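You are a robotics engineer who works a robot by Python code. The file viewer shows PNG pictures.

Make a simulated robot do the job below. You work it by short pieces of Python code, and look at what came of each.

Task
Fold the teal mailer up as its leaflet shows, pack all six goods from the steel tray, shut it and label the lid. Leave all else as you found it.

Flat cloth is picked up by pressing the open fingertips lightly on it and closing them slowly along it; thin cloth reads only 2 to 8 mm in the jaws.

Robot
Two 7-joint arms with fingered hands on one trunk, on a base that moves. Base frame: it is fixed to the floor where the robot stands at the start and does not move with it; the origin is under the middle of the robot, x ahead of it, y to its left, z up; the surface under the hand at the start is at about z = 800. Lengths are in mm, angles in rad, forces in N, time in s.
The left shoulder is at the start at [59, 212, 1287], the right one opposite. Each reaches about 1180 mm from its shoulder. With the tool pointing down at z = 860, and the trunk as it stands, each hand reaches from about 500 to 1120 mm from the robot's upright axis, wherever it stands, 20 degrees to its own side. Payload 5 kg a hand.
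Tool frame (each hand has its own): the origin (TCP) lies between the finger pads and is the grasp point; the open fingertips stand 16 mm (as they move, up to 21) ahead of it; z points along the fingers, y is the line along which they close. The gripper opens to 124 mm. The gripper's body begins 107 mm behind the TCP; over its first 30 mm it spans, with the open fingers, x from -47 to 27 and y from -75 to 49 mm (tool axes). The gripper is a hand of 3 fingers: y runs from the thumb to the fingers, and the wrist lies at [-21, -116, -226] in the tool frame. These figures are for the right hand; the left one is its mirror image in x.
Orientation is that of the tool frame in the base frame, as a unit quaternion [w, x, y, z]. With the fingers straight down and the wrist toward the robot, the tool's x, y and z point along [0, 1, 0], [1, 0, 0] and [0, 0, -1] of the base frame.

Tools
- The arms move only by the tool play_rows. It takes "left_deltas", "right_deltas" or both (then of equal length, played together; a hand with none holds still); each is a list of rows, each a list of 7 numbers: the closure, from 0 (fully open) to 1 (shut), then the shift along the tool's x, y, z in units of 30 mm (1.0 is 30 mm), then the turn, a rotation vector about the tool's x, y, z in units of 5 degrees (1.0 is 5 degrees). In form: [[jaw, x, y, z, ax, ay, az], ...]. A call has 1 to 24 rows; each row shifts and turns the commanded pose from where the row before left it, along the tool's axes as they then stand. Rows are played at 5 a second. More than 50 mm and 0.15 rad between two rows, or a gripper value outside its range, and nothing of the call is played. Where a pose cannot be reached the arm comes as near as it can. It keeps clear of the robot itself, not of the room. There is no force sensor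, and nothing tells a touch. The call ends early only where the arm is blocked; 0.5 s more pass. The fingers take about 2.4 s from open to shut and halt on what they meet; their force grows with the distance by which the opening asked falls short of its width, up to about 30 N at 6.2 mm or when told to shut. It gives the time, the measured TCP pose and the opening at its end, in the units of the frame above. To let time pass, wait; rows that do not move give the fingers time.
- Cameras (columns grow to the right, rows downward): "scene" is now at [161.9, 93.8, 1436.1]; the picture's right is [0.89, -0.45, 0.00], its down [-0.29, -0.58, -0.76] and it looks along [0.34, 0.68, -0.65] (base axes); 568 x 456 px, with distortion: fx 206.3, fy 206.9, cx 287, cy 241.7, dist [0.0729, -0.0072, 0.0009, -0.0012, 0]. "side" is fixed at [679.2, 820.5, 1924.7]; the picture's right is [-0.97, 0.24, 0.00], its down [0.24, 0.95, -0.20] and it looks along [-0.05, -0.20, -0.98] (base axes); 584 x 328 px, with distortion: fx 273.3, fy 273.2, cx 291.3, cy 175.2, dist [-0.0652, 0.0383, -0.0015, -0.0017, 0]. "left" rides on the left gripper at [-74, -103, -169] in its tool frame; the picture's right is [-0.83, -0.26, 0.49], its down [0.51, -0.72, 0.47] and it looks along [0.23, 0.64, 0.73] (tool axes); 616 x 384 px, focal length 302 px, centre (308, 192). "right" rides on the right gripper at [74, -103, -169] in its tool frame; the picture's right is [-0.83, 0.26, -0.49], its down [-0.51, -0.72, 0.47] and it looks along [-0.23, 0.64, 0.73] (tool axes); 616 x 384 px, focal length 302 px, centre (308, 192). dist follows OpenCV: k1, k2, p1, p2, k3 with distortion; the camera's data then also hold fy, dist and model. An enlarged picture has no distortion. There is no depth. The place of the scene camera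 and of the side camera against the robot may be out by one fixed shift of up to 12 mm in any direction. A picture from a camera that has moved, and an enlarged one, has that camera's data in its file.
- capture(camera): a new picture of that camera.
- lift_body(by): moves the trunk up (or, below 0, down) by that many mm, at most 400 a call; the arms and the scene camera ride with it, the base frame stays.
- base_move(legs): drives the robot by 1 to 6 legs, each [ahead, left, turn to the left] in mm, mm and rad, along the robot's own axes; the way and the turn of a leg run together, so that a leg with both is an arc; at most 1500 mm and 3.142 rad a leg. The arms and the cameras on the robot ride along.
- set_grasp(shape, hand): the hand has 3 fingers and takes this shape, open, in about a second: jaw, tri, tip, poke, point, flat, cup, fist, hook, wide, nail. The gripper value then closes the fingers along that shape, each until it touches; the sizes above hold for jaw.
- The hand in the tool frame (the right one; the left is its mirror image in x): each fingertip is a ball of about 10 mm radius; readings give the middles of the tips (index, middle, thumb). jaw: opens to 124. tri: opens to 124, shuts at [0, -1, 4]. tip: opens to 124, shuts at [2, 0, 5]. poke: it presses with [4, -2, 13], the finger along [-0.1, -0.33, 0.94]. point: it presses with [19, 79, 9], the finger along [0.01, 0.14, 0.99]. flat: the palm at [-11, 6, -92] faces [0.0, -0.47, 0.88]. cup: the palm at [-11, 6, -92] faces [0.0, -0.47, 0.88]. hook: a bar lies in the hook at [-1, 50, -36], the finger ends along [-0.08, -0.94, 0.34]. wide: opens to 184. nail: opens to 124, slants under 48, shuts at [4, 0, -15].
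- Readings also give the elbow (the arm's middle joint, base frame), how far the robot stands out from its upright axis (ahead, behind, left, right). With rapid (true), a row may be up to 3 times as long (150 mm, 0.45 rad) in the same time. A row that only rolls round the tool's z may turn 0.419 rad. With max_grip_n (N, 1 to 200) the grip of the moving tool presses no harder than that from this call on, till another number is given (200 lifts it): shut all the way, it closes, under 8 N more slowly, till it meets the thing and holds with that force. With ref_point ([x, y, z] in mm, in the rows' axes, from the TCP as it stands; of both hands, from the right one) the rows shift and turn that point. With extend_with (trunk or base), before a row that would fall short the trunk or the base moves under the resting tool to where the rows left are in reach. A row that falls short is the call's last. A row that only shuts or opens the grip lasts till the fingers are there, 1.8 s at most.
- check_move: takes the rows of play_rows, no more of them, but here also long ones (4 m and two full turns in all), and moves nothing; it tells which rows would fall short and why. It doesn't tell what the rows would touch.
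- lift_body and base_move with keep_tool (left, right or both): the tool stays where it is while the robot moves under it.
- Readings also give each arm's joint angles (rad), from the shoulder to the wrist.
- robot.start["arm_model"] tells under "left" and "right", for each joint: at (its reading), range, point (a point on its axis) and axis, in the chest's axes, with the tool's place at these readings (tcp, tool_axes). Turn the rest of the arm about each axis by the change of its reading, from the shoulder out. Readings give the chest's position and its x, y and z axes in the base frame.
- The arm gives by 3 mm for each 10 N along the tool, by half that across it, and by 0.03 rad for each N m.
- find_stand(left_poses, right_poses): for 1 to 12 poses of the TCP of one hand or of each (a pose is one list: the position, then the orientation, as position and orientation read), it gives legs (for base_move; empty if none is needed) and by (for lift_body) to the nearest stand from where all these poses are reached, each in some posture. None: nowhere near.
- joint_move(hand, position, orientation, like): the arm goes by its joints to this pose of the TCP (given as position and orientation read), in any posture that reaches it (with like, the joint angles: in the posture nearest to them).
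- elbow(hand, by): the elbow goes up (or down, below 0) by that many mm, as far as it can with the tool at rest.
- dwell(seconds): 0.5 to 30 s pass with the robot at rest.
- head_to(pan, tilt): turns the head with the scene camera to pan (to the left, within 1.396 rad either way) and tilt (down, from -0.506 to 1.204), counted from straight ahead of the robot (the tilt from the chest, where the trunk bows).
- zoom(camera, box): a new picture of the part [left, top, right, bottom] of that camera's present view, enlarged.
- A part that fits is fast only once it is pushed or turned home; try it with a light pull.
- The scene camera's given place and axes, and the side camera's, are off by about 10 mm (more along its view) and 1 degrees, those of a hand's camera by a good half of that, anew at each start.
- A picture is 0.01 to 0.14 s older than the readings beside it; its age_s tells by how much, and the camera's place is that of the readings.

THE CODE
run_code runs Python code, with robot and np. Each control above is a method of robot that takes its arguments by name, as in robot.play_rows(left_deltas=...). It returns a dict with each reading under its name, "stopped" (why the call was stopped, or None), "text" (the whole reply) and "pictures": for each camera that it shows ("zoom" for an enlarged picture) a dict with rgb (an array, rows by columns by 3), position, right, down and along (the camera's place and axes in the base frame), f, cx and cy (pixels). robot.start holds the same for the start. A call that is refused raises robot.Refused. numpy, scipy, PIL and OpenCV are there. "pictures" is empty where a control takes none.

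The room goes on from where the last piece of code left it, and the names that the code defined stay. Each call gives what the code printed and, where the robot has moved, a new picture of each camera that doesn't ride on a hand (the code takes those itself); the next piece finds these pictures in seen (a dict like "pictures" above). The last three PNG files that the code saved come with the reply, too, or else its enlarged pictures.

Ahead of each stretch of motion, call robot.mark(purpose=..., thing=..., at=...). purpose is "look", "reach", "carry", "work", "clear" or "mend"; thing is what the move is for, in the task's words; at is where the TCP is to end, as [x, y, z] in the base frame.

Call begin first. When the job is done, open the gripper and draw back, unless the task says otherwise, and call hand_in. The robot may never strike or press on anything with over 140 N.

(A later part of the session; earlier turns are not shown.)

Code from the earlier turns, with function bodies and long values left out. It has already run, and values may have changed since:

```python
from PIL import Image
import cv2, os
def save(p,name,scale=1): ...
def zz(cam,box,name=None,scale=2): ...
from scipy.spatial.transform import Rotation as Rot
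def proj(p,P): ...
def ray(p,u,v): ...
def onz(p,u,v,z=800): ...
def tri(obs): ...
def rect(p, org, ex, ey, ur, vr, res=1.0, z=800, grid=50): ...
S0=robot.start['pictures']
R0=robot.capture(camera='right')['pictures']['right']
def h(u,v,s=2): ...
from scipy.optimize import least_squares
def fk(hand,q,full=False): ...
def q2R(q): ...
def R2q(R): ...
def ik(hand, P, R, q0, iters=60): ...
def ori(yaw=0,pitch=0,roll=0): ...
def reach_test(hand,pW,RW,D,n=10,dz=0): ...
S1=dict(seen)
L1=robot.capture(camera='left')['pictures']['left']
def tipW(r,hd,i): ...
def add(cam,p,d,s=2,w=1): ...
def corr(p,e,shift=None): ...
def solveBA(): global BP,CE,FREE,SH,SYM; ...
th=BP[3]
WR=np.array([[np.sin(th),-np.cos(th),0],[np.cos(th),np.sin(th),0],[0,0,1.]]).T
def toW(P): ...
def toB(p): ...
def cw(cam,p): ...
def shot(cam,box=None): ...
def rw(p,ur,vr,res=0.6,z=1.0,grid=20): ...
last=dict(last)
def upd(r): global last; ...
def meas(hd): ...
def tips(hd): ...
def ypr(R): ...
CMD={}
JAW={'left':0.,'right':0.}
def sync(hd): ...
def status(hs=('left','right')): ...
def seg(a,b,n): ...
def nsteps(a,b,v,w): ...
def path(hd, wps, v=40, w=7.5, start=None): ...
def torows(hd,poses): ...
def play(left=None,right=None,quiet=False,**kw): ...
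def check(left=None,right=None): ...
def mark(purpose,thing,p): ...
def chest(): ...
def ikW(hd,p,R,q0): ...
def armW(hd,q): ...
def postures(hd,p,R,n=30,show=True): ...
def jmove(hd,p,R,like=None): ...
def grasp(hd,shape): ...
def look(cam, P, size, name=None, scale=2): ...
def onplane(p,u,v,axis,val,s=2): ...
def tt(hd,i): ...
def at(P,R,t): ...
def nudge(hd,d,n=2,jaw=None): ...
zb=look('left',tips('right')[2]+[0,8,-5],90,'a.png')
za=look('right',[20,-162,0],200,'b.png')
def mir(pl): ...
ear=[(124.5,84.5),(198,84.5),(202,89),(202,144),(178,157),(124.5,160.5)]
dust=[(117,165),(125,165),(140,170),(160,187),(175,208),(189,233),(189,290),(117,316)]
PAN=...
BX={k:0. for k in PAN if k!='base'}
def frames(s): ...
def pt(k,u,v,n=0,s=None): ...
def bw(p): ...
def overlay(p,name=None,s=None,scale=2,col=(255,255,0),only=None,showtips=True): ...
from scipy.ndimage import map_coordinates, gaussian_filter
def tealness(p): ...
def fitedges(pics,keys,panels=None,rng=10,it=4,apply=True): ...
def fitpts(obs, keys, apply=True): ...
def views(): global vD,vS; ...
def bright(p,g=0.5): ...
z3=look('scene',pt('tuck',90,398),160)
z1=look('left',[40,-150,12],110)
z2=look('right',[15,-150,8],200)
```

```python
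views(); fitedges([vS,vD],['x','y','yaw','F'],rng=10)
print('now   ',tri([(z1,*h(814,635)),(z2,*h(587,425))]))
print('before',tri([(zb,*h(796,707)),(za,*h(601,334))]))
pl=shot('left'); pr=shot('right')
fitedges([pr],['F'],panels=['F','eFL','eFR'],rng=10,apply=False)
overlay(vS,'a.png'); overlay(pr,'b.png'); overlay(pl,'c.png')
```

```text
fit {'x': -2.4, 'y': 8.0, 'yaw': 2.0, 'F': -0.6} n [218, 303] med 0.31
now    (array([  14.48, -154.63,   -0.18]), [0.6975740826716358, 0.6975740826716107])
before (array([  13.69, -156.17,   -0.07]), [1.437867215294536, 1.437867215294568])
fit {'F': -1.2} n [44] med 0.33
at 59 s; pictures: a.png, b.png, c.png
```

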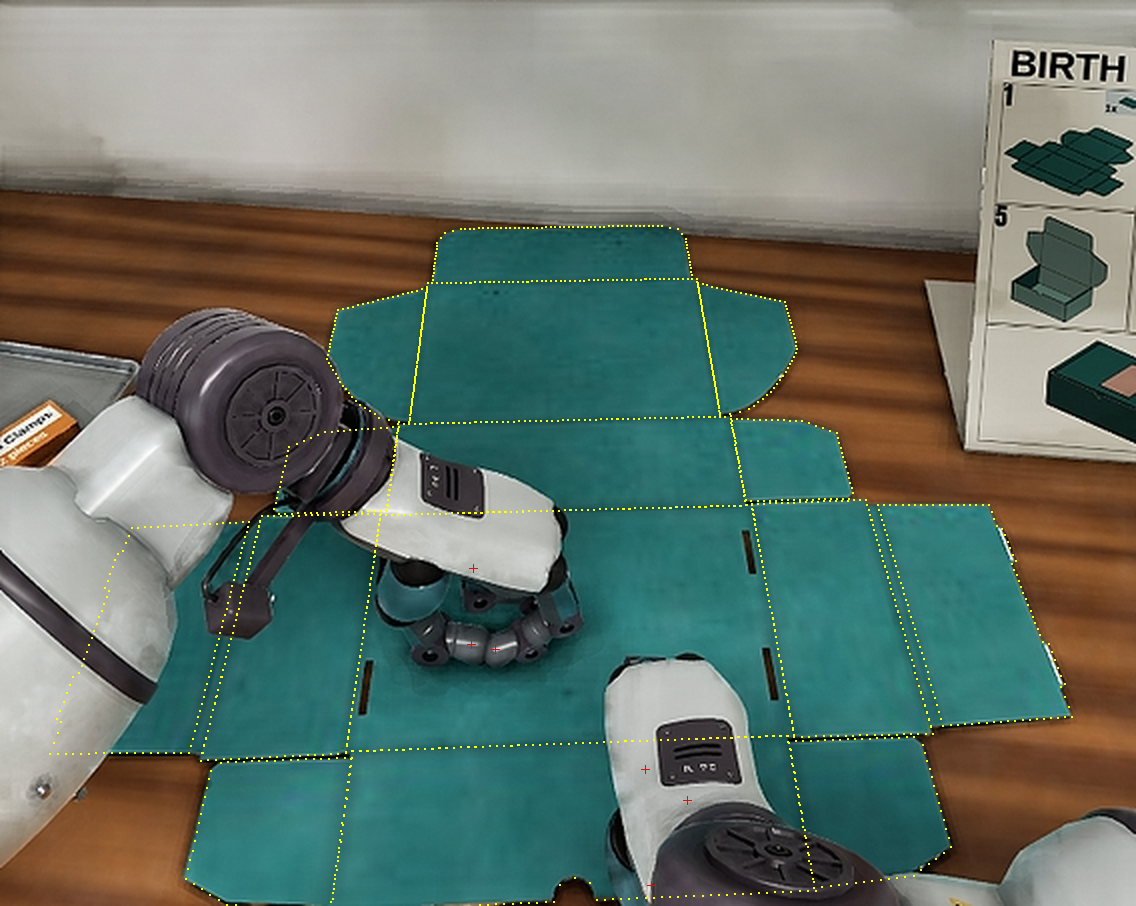

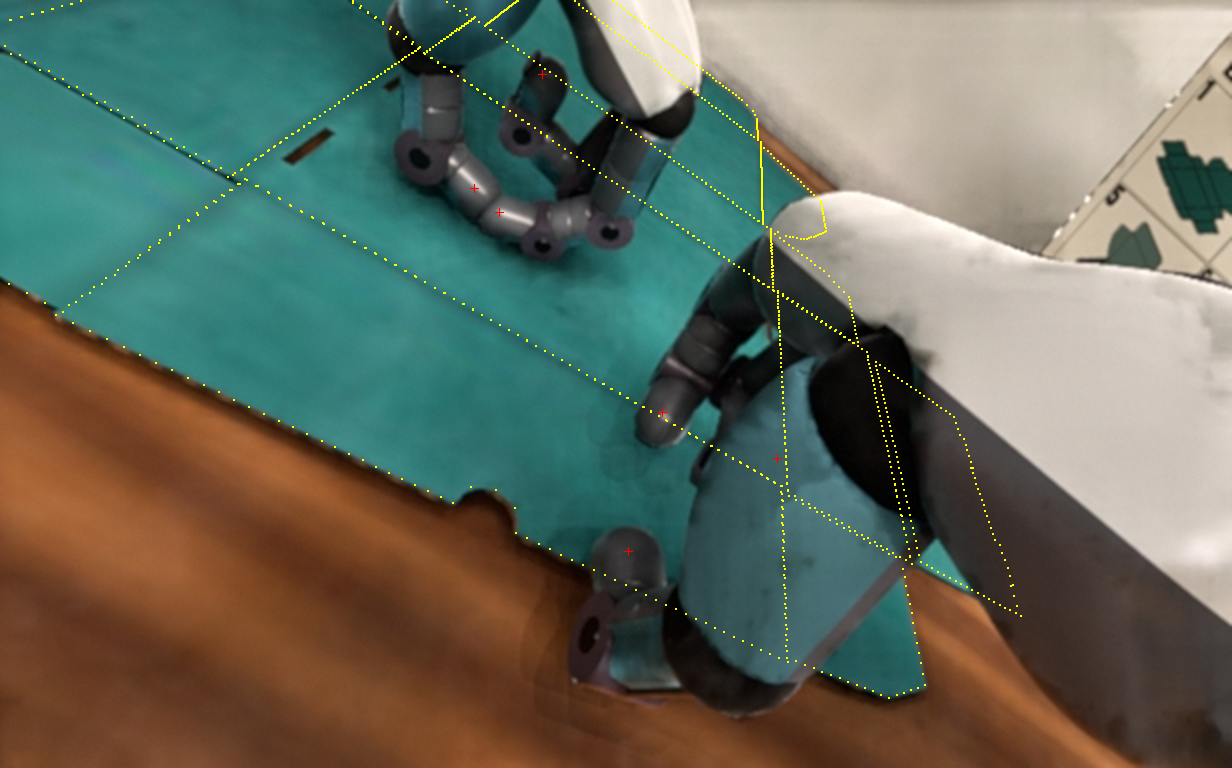

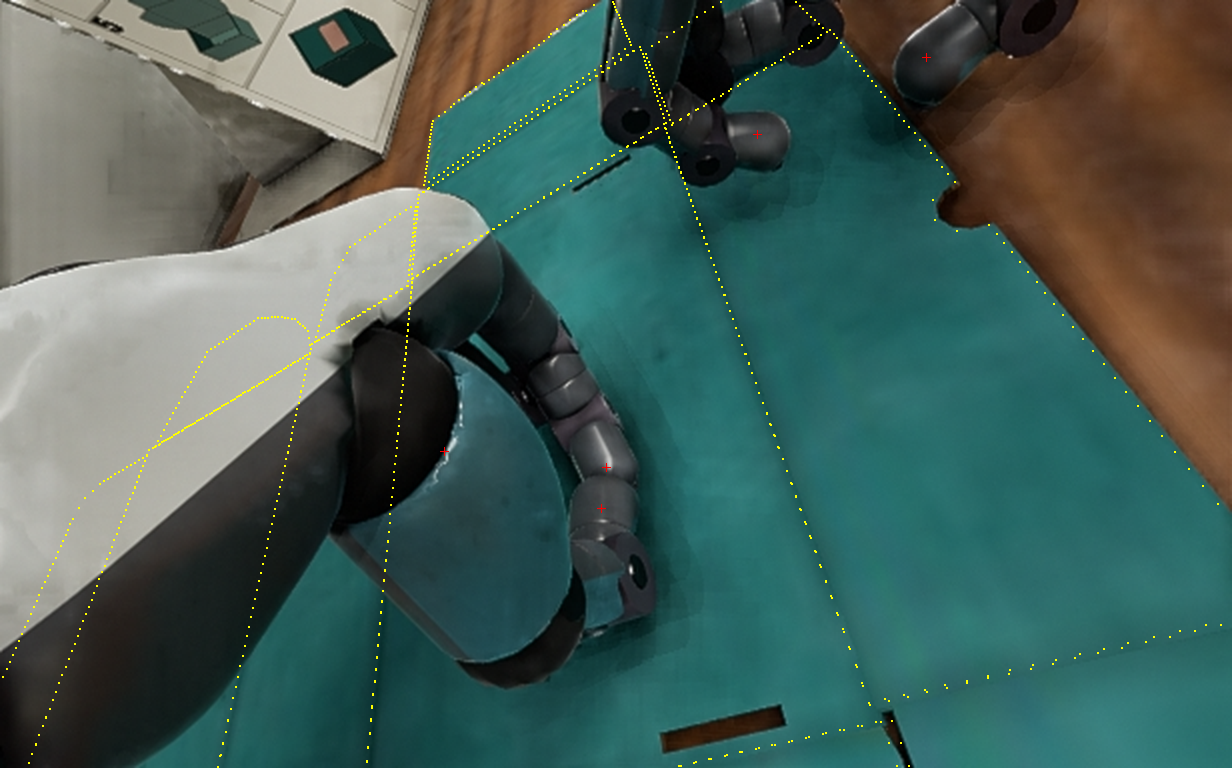

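```python
BX['F']=0
pd=cw('side',robot.start['pictures']['side']); 
a=shot('side',[230,40,520,328])
save(rect(a,(0,0),(1,0),(0,1),(-620,760),(-420,460),1.25,-2,50),'a.png')
save(rect(cw('scene',S1['scene']),(0,0),(1,0),(0,1),(-800,760),(-420,460),1.4,-2,50),'b.png')
print(onz(cw('left',L1),*h(985,440,1.6),-2),onz(cw('left',L1),*h(600,570,1.6),-2),onz(cw('right',R0),*h(0,740),-2),onz(cw('right',R0),*h(559,689),-2))
print(toW([*last['robot x, y, heading'][:2],0]),np.degrees(last['robot x, y, heading'][2]-th))
```

```text
[-448.95 -244.77   -2.  ] [-661.29 -230.2    -2.  ] [ 459.26 -334.03   -2.  ] [ 686.22 -355.85   -2.  ]
[  -3.27 -664.68 -800.  ] -0.0038525764808371448
at 61 s; pictures: a.png, b.png
```

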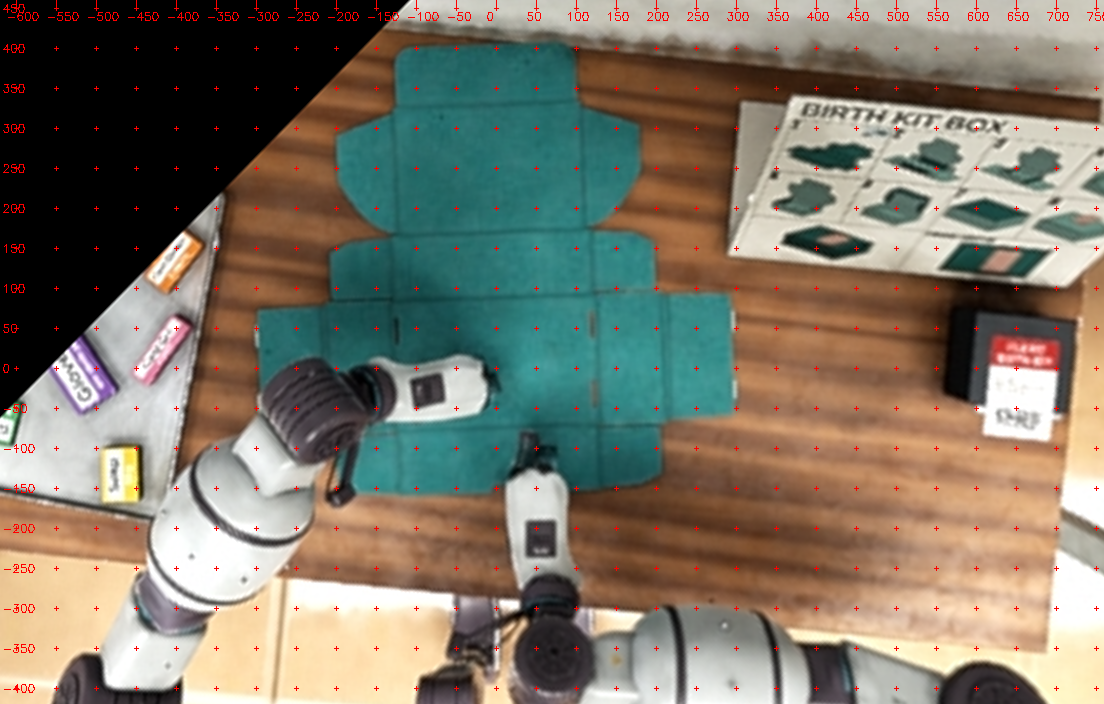

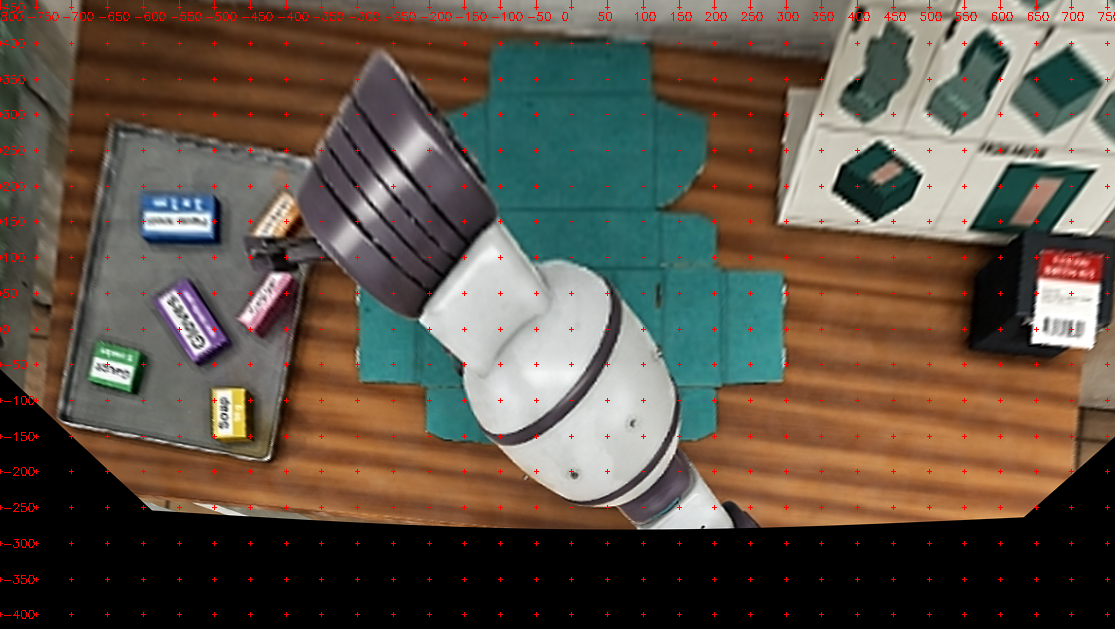

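```python
print('furniture foot',onz(S0['side'],515,88,0),onz(S0['side'],584,45,600))
def bR(yaw=0,pitch=0,roll=0): return ori(yaw+BX['yaw'],pitch,roll)
P=bw([-55,0,0])
mark('reach','teal mailer',P+[0,0,8])
p0=CMD['left'][0]
play(left=path('left',[(p0+[0,0,12],None,1.0,6),(P+[0,-6,27],bR(-86),0.7,8),(P+[0,0,24],bR(-90),0.35),(P+[0,0,13],None,None,5),(P+[0,0,7],None,None,3)]))
za=look('right',P+[0,0,20],260,'b.png')
```

```text
furniture foot [-1319.65   184.51     0.  ] [-1162.58   236.66   600.  ]
left p [-55.1   4.2  18.6] ypr [-88.1   0.7   0.3] err [ 2.3 -1.9 11.6] [ 0.3 -0.7 -0.2] w 80.1 nail elb [-414. -337.  138.] q [ 0.98  0.48 -0.63  1.66  1.23 -1.43 -0.86]
   tips [[-6.6, 6.0, 14.5], [-60.4, 17.0, 75.6], [-105.4, 2.9, 16.4]] tool [[0.2, 48.4, 4.7], [13.3, -4.2, -57.0], [0.3, -50.4, 1.6]]
at 65 s; pictures: scene, side, b.png
```

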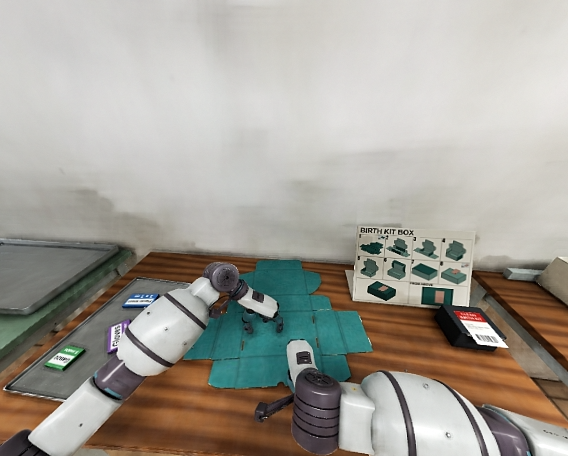

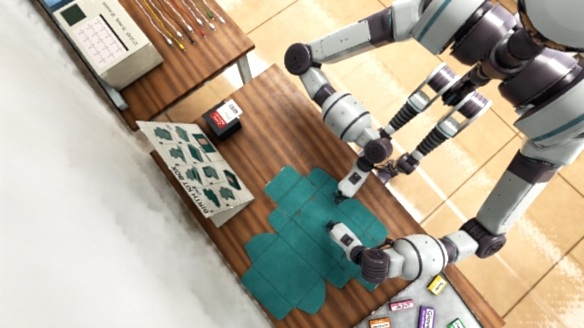

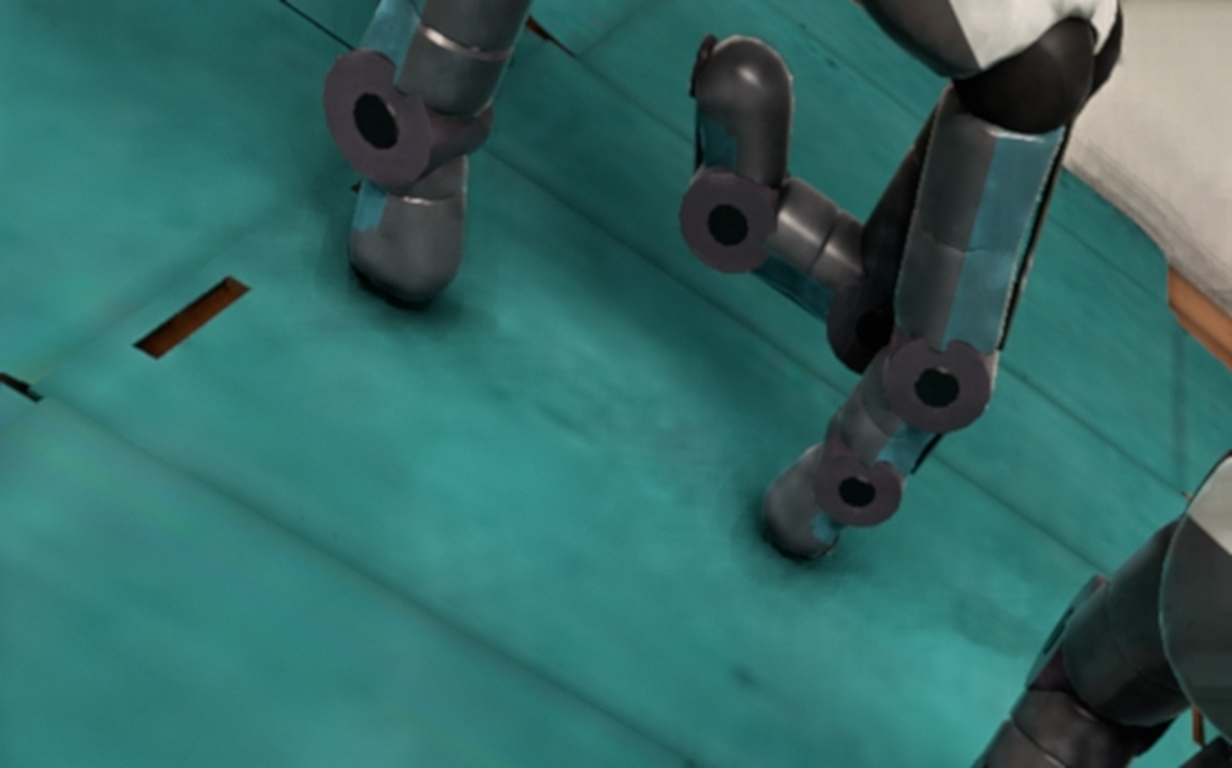

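```python
def basemove(legs,**kw):
    x0=np.array(last['robot x, y, heading']); r=upd(robot.base_move(legs=legs,**kw)); x1=np.array(last['robot x, y, heading'])
    if r['stopped']: print('STOPPED',r['stopped'])
    Rz=Rot.from_euler('z',x1[2]-x0[2]).as_matrix(); a=toW([*x0[:2],800]); b=toW([*x1[:2],800])
    for hd in CMD:
        if kw.get('keep_tool') in(hd,'both'): continue
        CMD[hd]=(b+Rz@(CMD[hd][0]-a),Rz@CMD[hd][1])
    print('robot at',b[:2],np.degrees(x1[2]-th)); return a,b,Rz,np.degrees(x1[2]-x0[2])
def carrybox(a,b,Rz,dy):
    c=b+Rz@(np.array([BX['x'],BX['y'],0])-a); BX.update(x=float(c[0]),y=float(c[1]),yaw=float(BX['yaw']+dy)); print('expect',c[:2],BX['yaw'])
play(left=nudge('left',[0,0,7],2))
mark('work','teal mailer',[-55,-228,18])
carrybox(*basemove([[-50,14.8,-0.0276]])); status()
views(); fitedges([vS,vD],['x','y','yaw'],rng=16); overlay(vS,'a.png')
```

```text
left p [-56.4   2.2  17.4] ypr [-88.3   0.    0.1] err [ 1.  -3.8  3.4] [ 0.1 -0.  -0.3] w 82.0 nail elb [-412. -335.  141.] q [ 0.98  0.48 -0.64  1.67  1.22 -1.44 -0.85]
   tips [[-2.2, 4.1, 14.3], [-61.1, 15.3, 74.4], [-109.5, 0.2, 14.0]] tool [[0.3, 54.3, 3.1], [13.3, -4.2, -57.0], [-0.4, -53.1, 3.4]]
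robot at [ -16.41 -711.5 ] -1.9519090799256378
expect [  7.21 -39.2 ] 0.06569184039498932
left p [-53.7 -46.3  17.6] ypr [-89.7   0.2  -0.1] err [-5.9 -7.   3.6] [-0.1 -0.2  0.2] w 83.2 nail elb [-423. -373.  142.] q [ 0.98  0.48 -0.64  1.67  1.23 -1.44 -0.85]
   tips [[-2.6, -45.7, 12.8], [-58.2, -33.0, 74.6], [-106.8, -45.2, 14.2]] tool [[0.4, 51.1, 5.0], [13.3, -4.2, -57.0], [1.4, -53.1, 3.2]]
right p [  43.5 -182.5   14.2] ypr [-1.7  8.1  0. ] err [-7.  -3.5  0.2] [0.1 0.  0.3] w 34.9 nail elb [ 495. -408.  208.] q [ 1.13  0.73 -1.4   2.29  0.06 -1.56  1.44]
   tips [[40.0, -158.4, 32.3], [56.9, -194.6, 70.8], [39.5, -212.5, 26.5]] tool [[4.3, 26.3, -14.5], [-13.7, -3.6, -57.7], [3.2, -28.1, -16.4]]
fit {'x': -1.0, 'y': -29.1, 'yaw': -1.7} n [35, 33] med 0.99
at 67 s; pictures: scene, side, a.png
```

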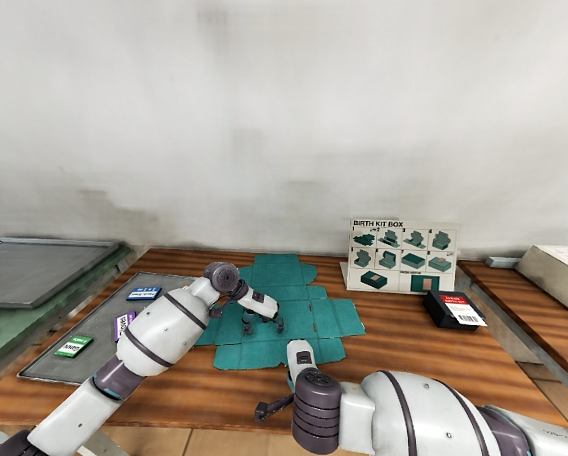

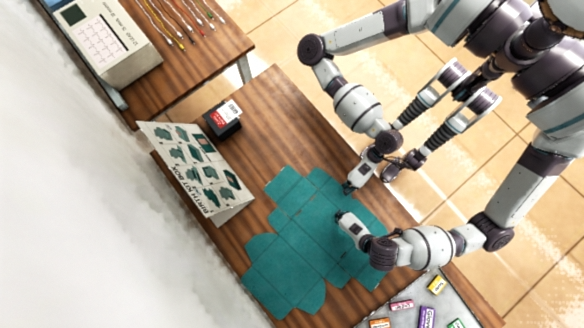

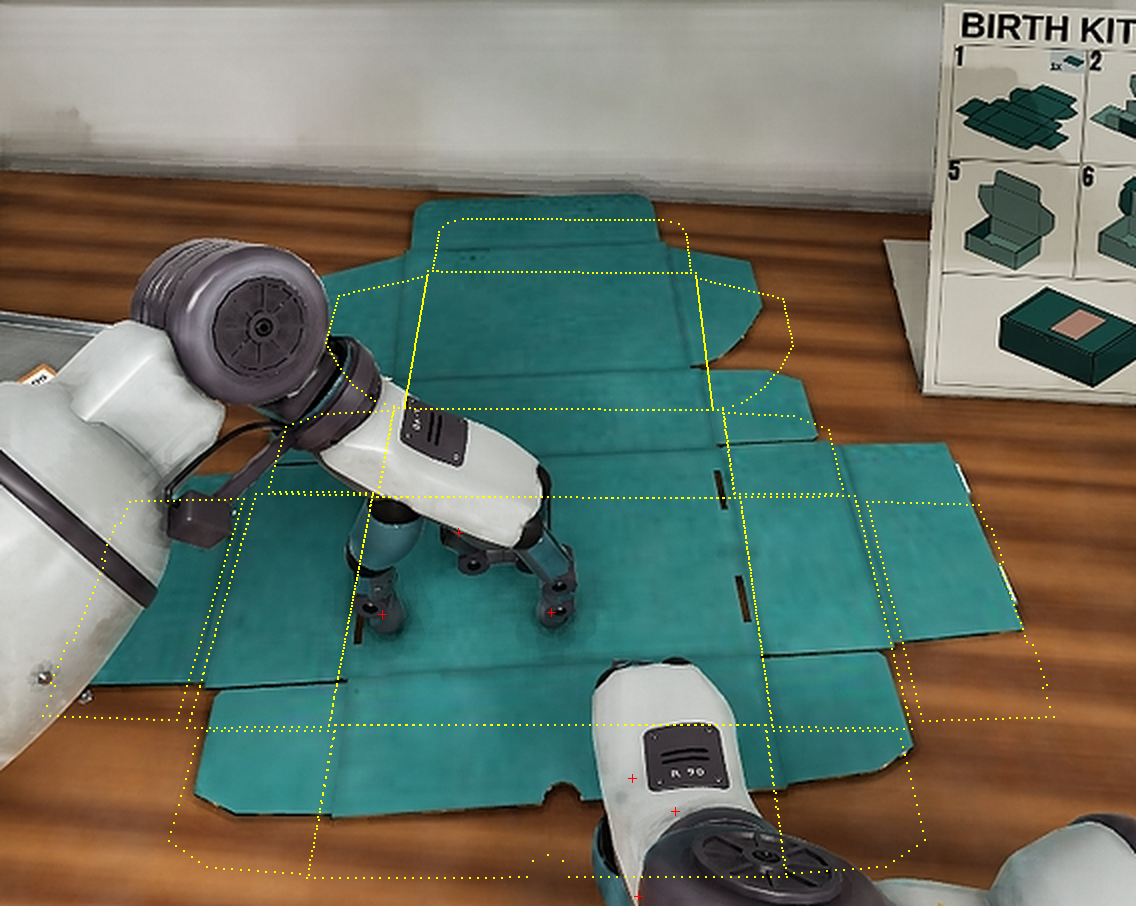

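```python
BX.update(x=-2.4,y=8.0,yaw=2.0); fitedges([vS,vD],['x','y','yaw'],rng=12)
mark('mend','teal mailer',[-170,0,20])
sync('right'); CMD['right']=(CMD['right'][0]-[0,0,0.5],CMD['right'][1]); p,R=meas('left'); CMD['left']=(p-[0,0,3.5],R)
play(left=path('left',[(p+[-10,2,18],None,None,12),(bw([-165,0,45]),bR(-90),None)]),right=path('right',[(bw([95,-170,45]),bR(0),None,20)]))
grasp('left','flat'); grasp('right','flat'); status()
za=look('right',tips('left')[0]+[-60,0,20],420,'a.png'); zb=look('left',tips('right')[0]+[0,-60,20],420,'b.png'); views(); save(vS,'c.png',2)
```

```text
fit {'x': -2.6, 'y': 8.2, 'yaw': 2.0} n [251, 277] med 0.36
left p [-166.3    3.5   48.5] ypr [-88.1   0.4   0.1] err [1.2 1.1 3.5] [ 0.1 -0.4 -0.2] w 80.7 nail elb [-466. -368.  176.] q [ 1.03  0.58 -0.54  1.57  1.35 -1.5  -0.99]
   tips [[-116.3, 5.7, 43.7], [-171.3, 16.6, 105.5], [-217.2, 1.6, 45.5]] tool [[0.5, 50.0, 5.1], [13.3, -4.2, -57.0], [-0.3, -51.0, 2.6]]
right p [  97.6 -158.6   46.5] ypr [ 2.2 -0.  -0.2] err [-0.7 -0.2  1.5] [-0.  -0.2  0.2] w 34.9 nail elb [ 544. -415.  265.] q [ 1.23  0.86 -1.31  2.28  0.39 -1.44  1.3 ]
   tips [[92.3, -132.4, 61.0], [111.3, -161.6, 104.2], [95.4, -186.8, 62.9]] tool [[4.3, 26.3, -14.5], [-13.7, -3.6, -57.7], [3.2, -28.1, -16.4]]
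left p [-165.8    2.4   49.3] ypr [-88.2   0.2   0.3] err [ 1.7 -0.   4.3] [ 0.3 -0.2 -0.2] w 0.0 flat elb [-466. -368.  176.] q [ 1.03  0.58 -0.55  1.57  1.35 -1.5  -0.98]
   tips [[-45.2, -10.4, 80.9], [-36.0, 21.0, 73.6], [-95.4, -48.9, 107.7]] tool [[-16.5, 120.2, -31.3], [14.6, 130.4, -23.8], [-53.2, 68.9, -58.4]]
right p [  97.9 -158.6   46.4] ypr [ 2.  -0.  -0.2] err [-0.4 -0.3  1.4] [-0.  -0.2  0. ] w 119.1 flat elb [ 545. -416.  264.] q [ 1.23  0.86 -1.31  2.28  0.39 -1.44  1.3 ]
   tips [[78.9, -45.6, 71.1], [108.4, -30.4, 67.3], [36.2, -95.0, 104.5]] tool [[15.0, 113.6, -24.8], [-15.0, 127.8, -21.0], [59.3, 65.7, -58.3]]
at 71 s; pictures: scene, side, a.png, b.png, c.png
```

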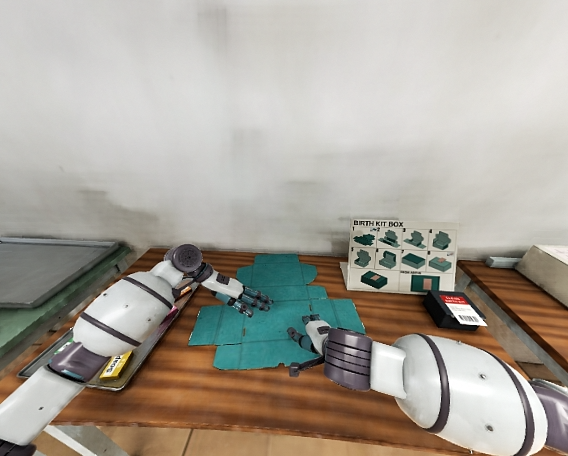

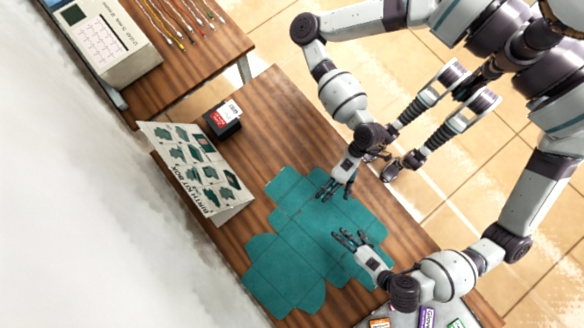

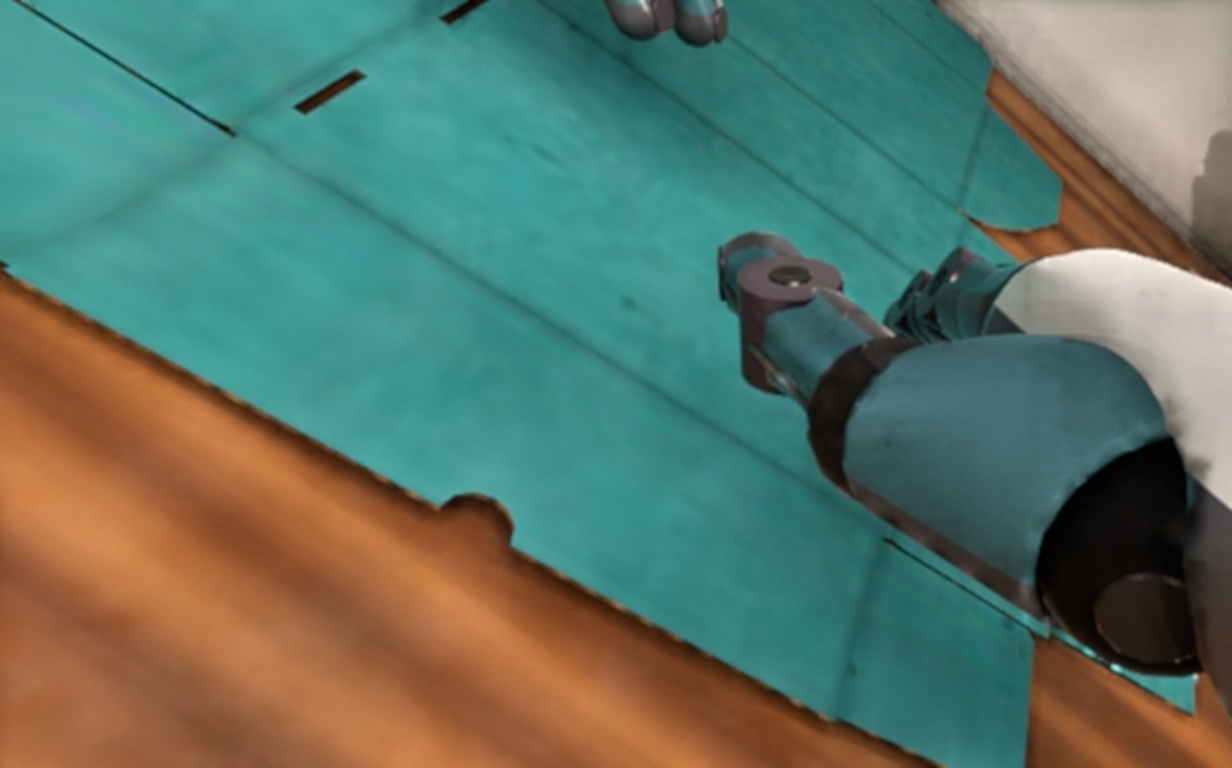

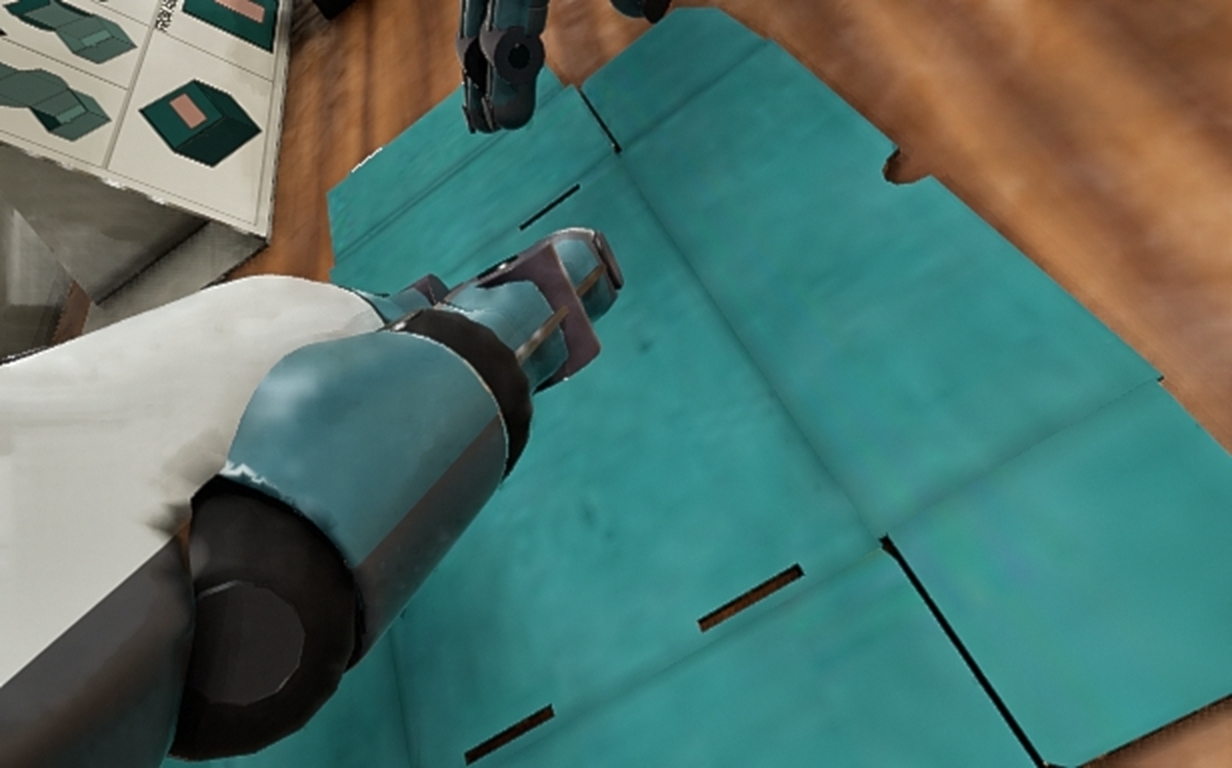

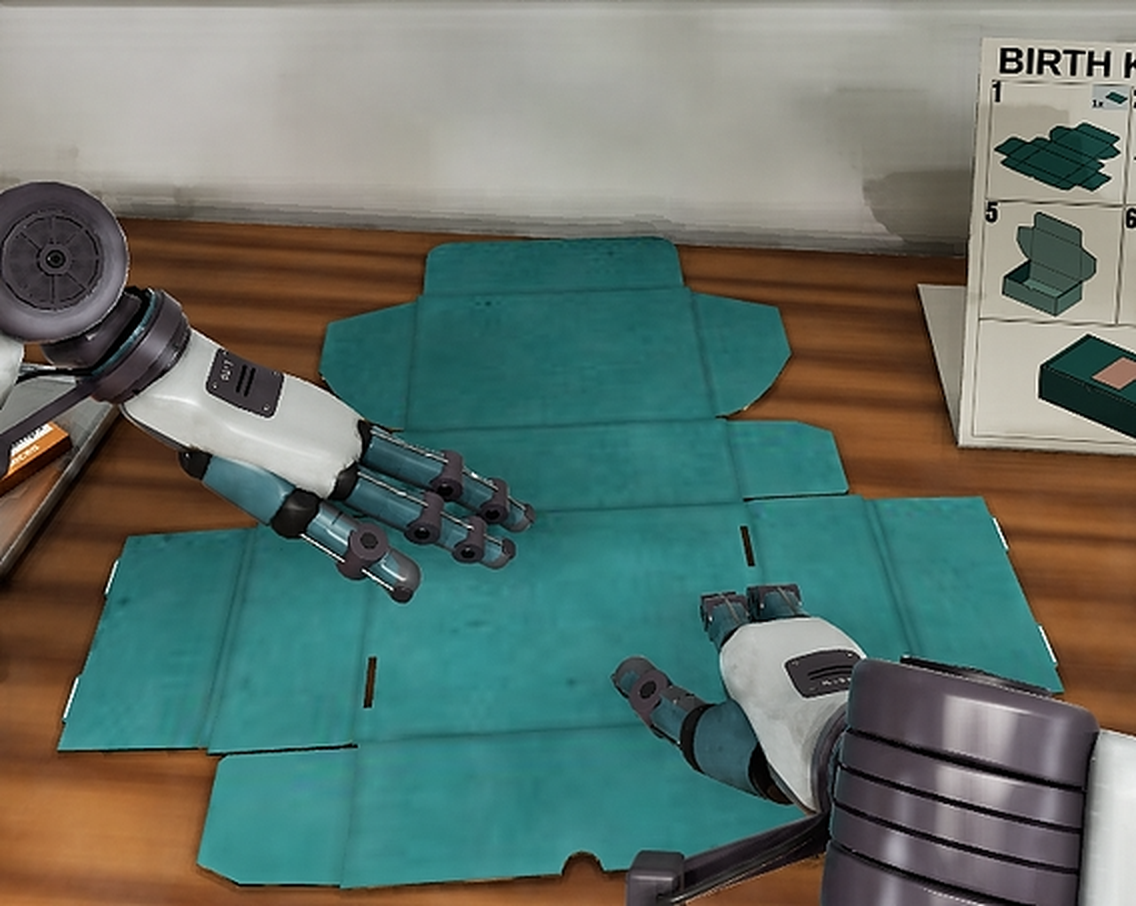

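```python
mark('reach','teal mailer',CMD['right'][0])
basemove([[-197,36,-0.07]],keep_tool='both'); status()
def robotW():
    cp,cR=chest(); f=WR.T@cR[:,0]; hd=np.degrees(np.arctan2(-f[0],f[1])); return toW(cp),hd
print(robotW())
```

```text
robot at [ -71.03 -900.94] -5.790726307302154
left p [-165.2    4.9   48.2] ypr [-87.9  -0.2   0.2] err [2.2 2.5 3.2] [0.2 0.2 0.1] w 119.1 flat elb [-372. -412.  262.] q [ 1.4   0.34 -0.59  0.82  1.29 -1.47 -1.29]
   tips [[-46.6, -7.2, 77.6], [-35.4, 24.2, 71.6], [-94.9, -43.2, 106.2]] tool [[-16.3, 118.0, -29.8], [14.6, 130.4, -23.8], [-50.4, 68.4, -58.4]]
right p [  99.7 -156.9   45.9] ypr [ 1.8 -0.1 -0.2] err [1.4 1.4 0.9] [-0.1 -0.2 -0.2] w 0.0 flat elb [ 456. -563.  281.] q [ 1.39  0.68 -1.26  1.78  0.6  -1.2   0.99]
   tips [[80.5, -37.5, 76.2], [110.4, -24.4, 69.8], [46.4, -90.2, 103.8]] tool [[15.4, 119.9, -30.7], [-14.8, 132.1, -24.2], [51.0, 68.2, -58.3]]
(array([ -62.27, -865.68,  494.7 ]), np.float64(-5.9810070708017165))
at 75 s; pictures: scene, side
```

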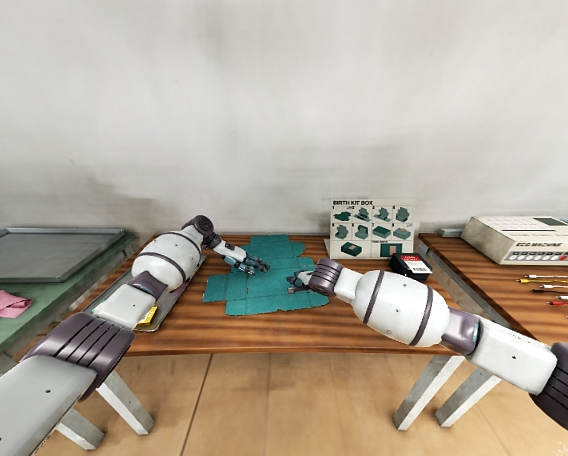

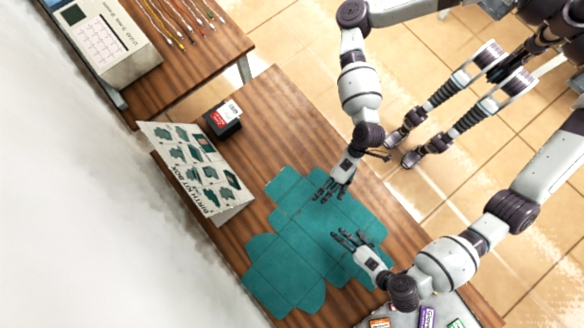

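```python
for hd in('left','right'): sync(hd)
MID={'left':np.array([14.6,130.4,-23.8]),'right':np.array([-14.8,132.1,-24.2])}
IDX={'left':np.array([-16.3,119,-30.5]),'right':np.array([15.4,119.9,-30.7])}
def fl(hd,P,R): return at(P,R,MID[hd])
RL=bR(-90,0,0); RR=bR(0,0,0)
mark('reach','teal mailer',fl('right',bw([108,-35,10]),RR))
play(left=path('left',[(fl('left',bw([-35,20,24]),RL),RL,0,15),(fl('left',bw([-35,20,9]),RL),RL,0,4)]),
     right=path('right',[(fl('right',bw([108,-35,24]),RR),RR,0,15),(fl('right',bw([108,-35,9]),RR),RR,0,4)]))
```

```text
left p [-169.2    6.7  -16.2] ypr [-87.9   0.2   0.2] err [-1.1 -1.1 -1.4] [ 0.2 -0.2  0.1] w 119.1 flat elb [-352. -412.  253.] q [ 1.38  0.3  -0.58  0.67  1.28 -1.4  -1.4 ]
   tips [[-50.7, -5.4, 13.9], [-38.1, 26.3, 9.5], [-99.2, -41.4, 42.2]] tool [[-16.3, 118.0, -29.8], [14.9, 131.8, -25.3], [-50.4, 68.4, -58.4]]
right p [  95.8 -156.4  -14.3] ypr [ 1.7  0.2 -0.3] err [-0.7 -0.9  0.9] [ 0.2 -0.3 -0.3] w 0.0 flat elb [ 448. -571.  252.] q [ 1.33  0.65 -1.29  1.71  0.52 -1.12  1.01]
   tips [[76.8, -37.1, 16.7], [107.0, -23.9, 11.8], [42.5, -89.8, 43.9]] tool [[15.4, 119.9, -30.7], [-15.2, 132.2, -25.6], [51.0, 68.2, -58.3]]
at 77 s; pictures: scene, side
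```

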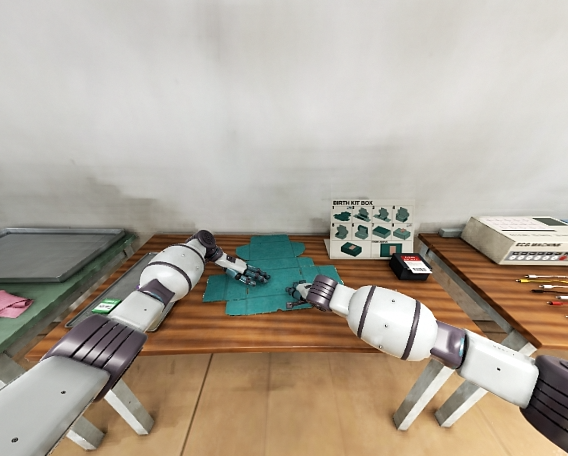

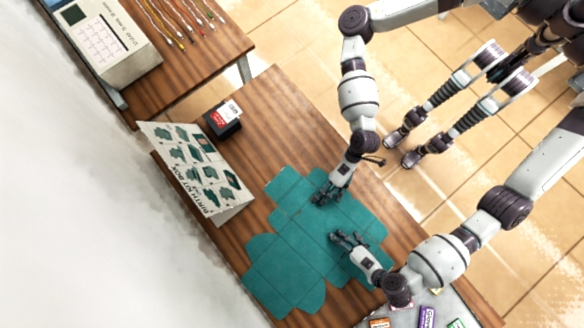

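```python
def rigid(hd,s0,s1,ts,start=None):
    p,R=start or CMD[hd]; out=[]
    for t in ts:
        c0=np.array([s0[0],s0[1],0]); c=c0+t*np.array([s1[0]-s0[0],s1[1]-s0[1],0]); Rz=Rot.from_euler('z',t*(s1[2]-s0[2]),degrees=True).as_matrix()
        out.append((c+Rz@(p-c0),Rz@R,JAW[hd]))
    return out
def pose(): return (BX['x'],BX['y'],BX['yaw'])
def setpose(s): BX.update(x=float(s[0]),y=float(s[1]),yaw=float(s[2]))
s0=np.array(pose()); GOAL=np.array([0,-233,-5.64]); s1=s0+(GOAL-s0)*0.25
mark('work','teal mailer',rigid('right',s0,GOAL,[1])[0][0])
PL={}
for hd in('left','right'):
    a=nudge(hd,[0,0,-3],1); PL[hd]=a+rigid(hd,s0,s1,[.1,.3,.55,.8,1],start=a[-1][:2])
play(**PL); setpose(s1); print(s1)
views(); fitedges([vS,vD],['x','y','yaw'],rng=16); overlay(vS,'a.png')
```

```text
left p [-166.5  -46.6  -15.6] ypr [-89.5   0.8   0. ] err [0.8 0.4 2.2] [ 0.  -0.8  0.4] w 119.1 flat elb [-398. -458.  210.] q [ 1.23  0.39 -0.56  0.98  1.29 -1.43 -1.28]
   tips [[-48.8, -61.8, 15.9], [-36.0, -31.3, 10.2], [-98.5, -96.3, 43.8]] tool [[-16.3, 118.0, -29.8], [14.0, 131.0, -23.9], [-50.4, 68.4, -58.4]]
right p [  91.9 -218.   -17.3] ypr [ 0.3  1.  -0.1] err [0.4 1.  0.9] [ 1.  -0.1  0.2] w 0.0 flat elb [ 469. -600.  242.] q [ 1.26  0.71 -1.29  1.88  0.42 -1.2   1.12]
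   tips [[75.8, -98.8, 15.4], [106.3, -86.2, 10.6], [40.5, -151.1, 42.1]] tool [[15.4, 119.9, -30.7], [-15.2, 132.2, -25.6], [51.0, 68.2, -58.3]]
[ -1.92 -52.08   0.1 ]
fit {'x': -1.3, 'y': -33.1, 'yaw': 1.5} n [70, 57] med 0.61
at 79 s; pictures: scene, side, a.png
```

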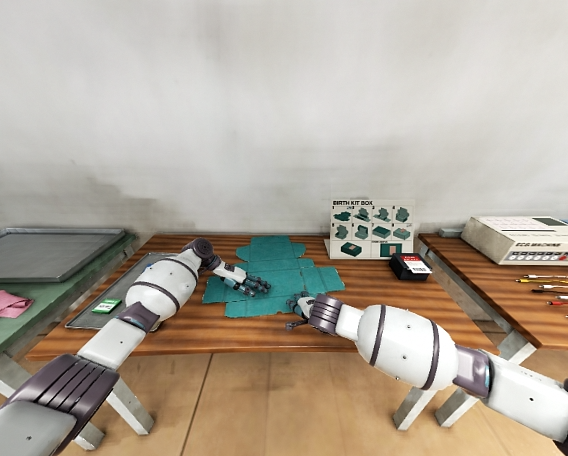

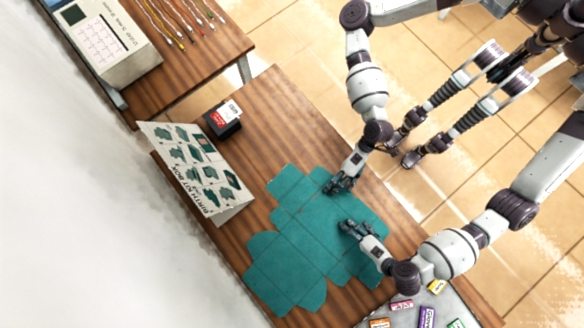

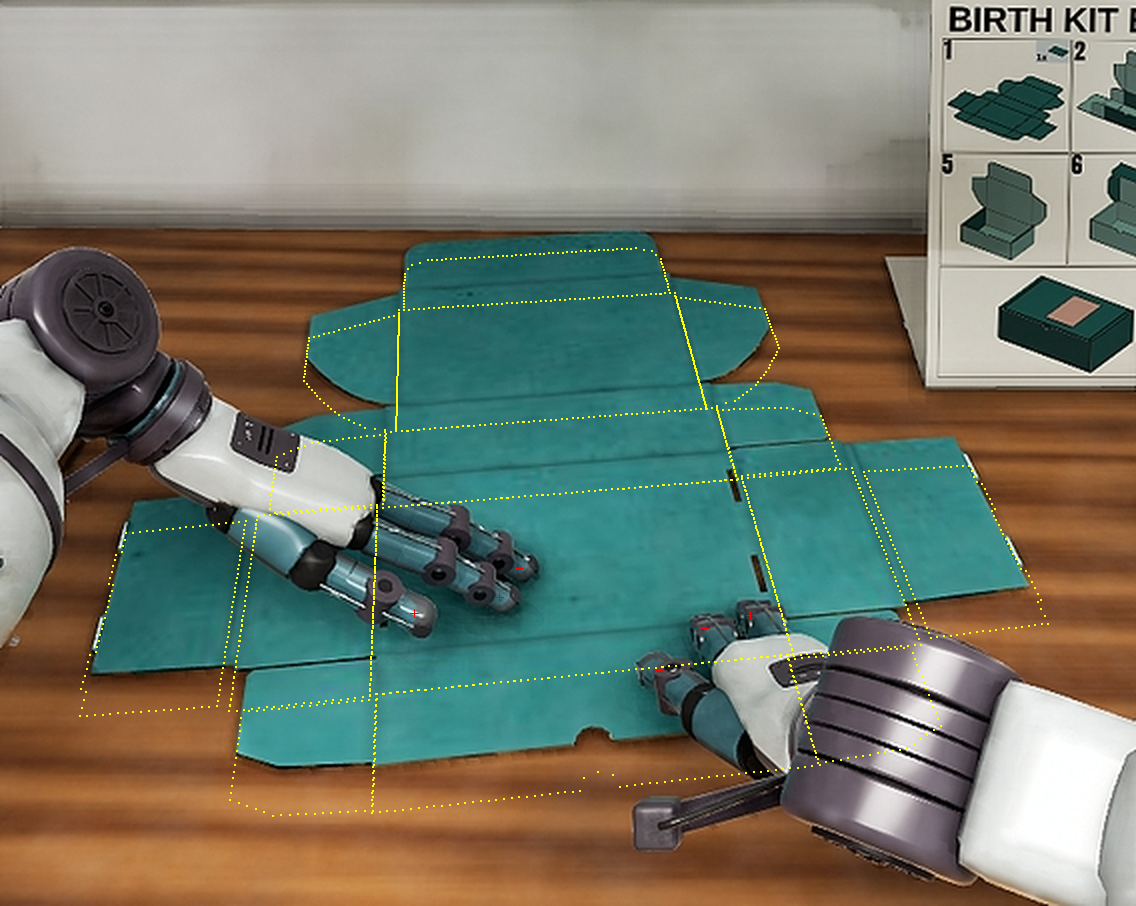

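```python
setpose([-2,-2,1.5]); fitedges([vS,vD],['x','y','yaw'],rng=16)
def inbox(P):
    R,t=frames(BX)['base']; return (np.asarray(P)-t)@R+[0,0,1]
print(inbox(tips('left')),inbox(tips('right')))
z1=look('scene',tips('left')[1],130,'a.png'); z2=look('left',tips('right')[1],200,'b.png')
```

```text
fit {'x': -2.1, 'y': -1.4, 'yaw': 1.6} n [293, 286] med 0.42
[[-48.33 -59.09  15.91]
 [-34.71 -29.03  10.21]
 [-98.93 -92.31  43.78]] [[  75.26  -99.47   15.42]
 [ 106.12  -87.74   10.58]
 [  38.5  -150.86   42.07]]
at 79 s; pictures: a.png, b.png
```

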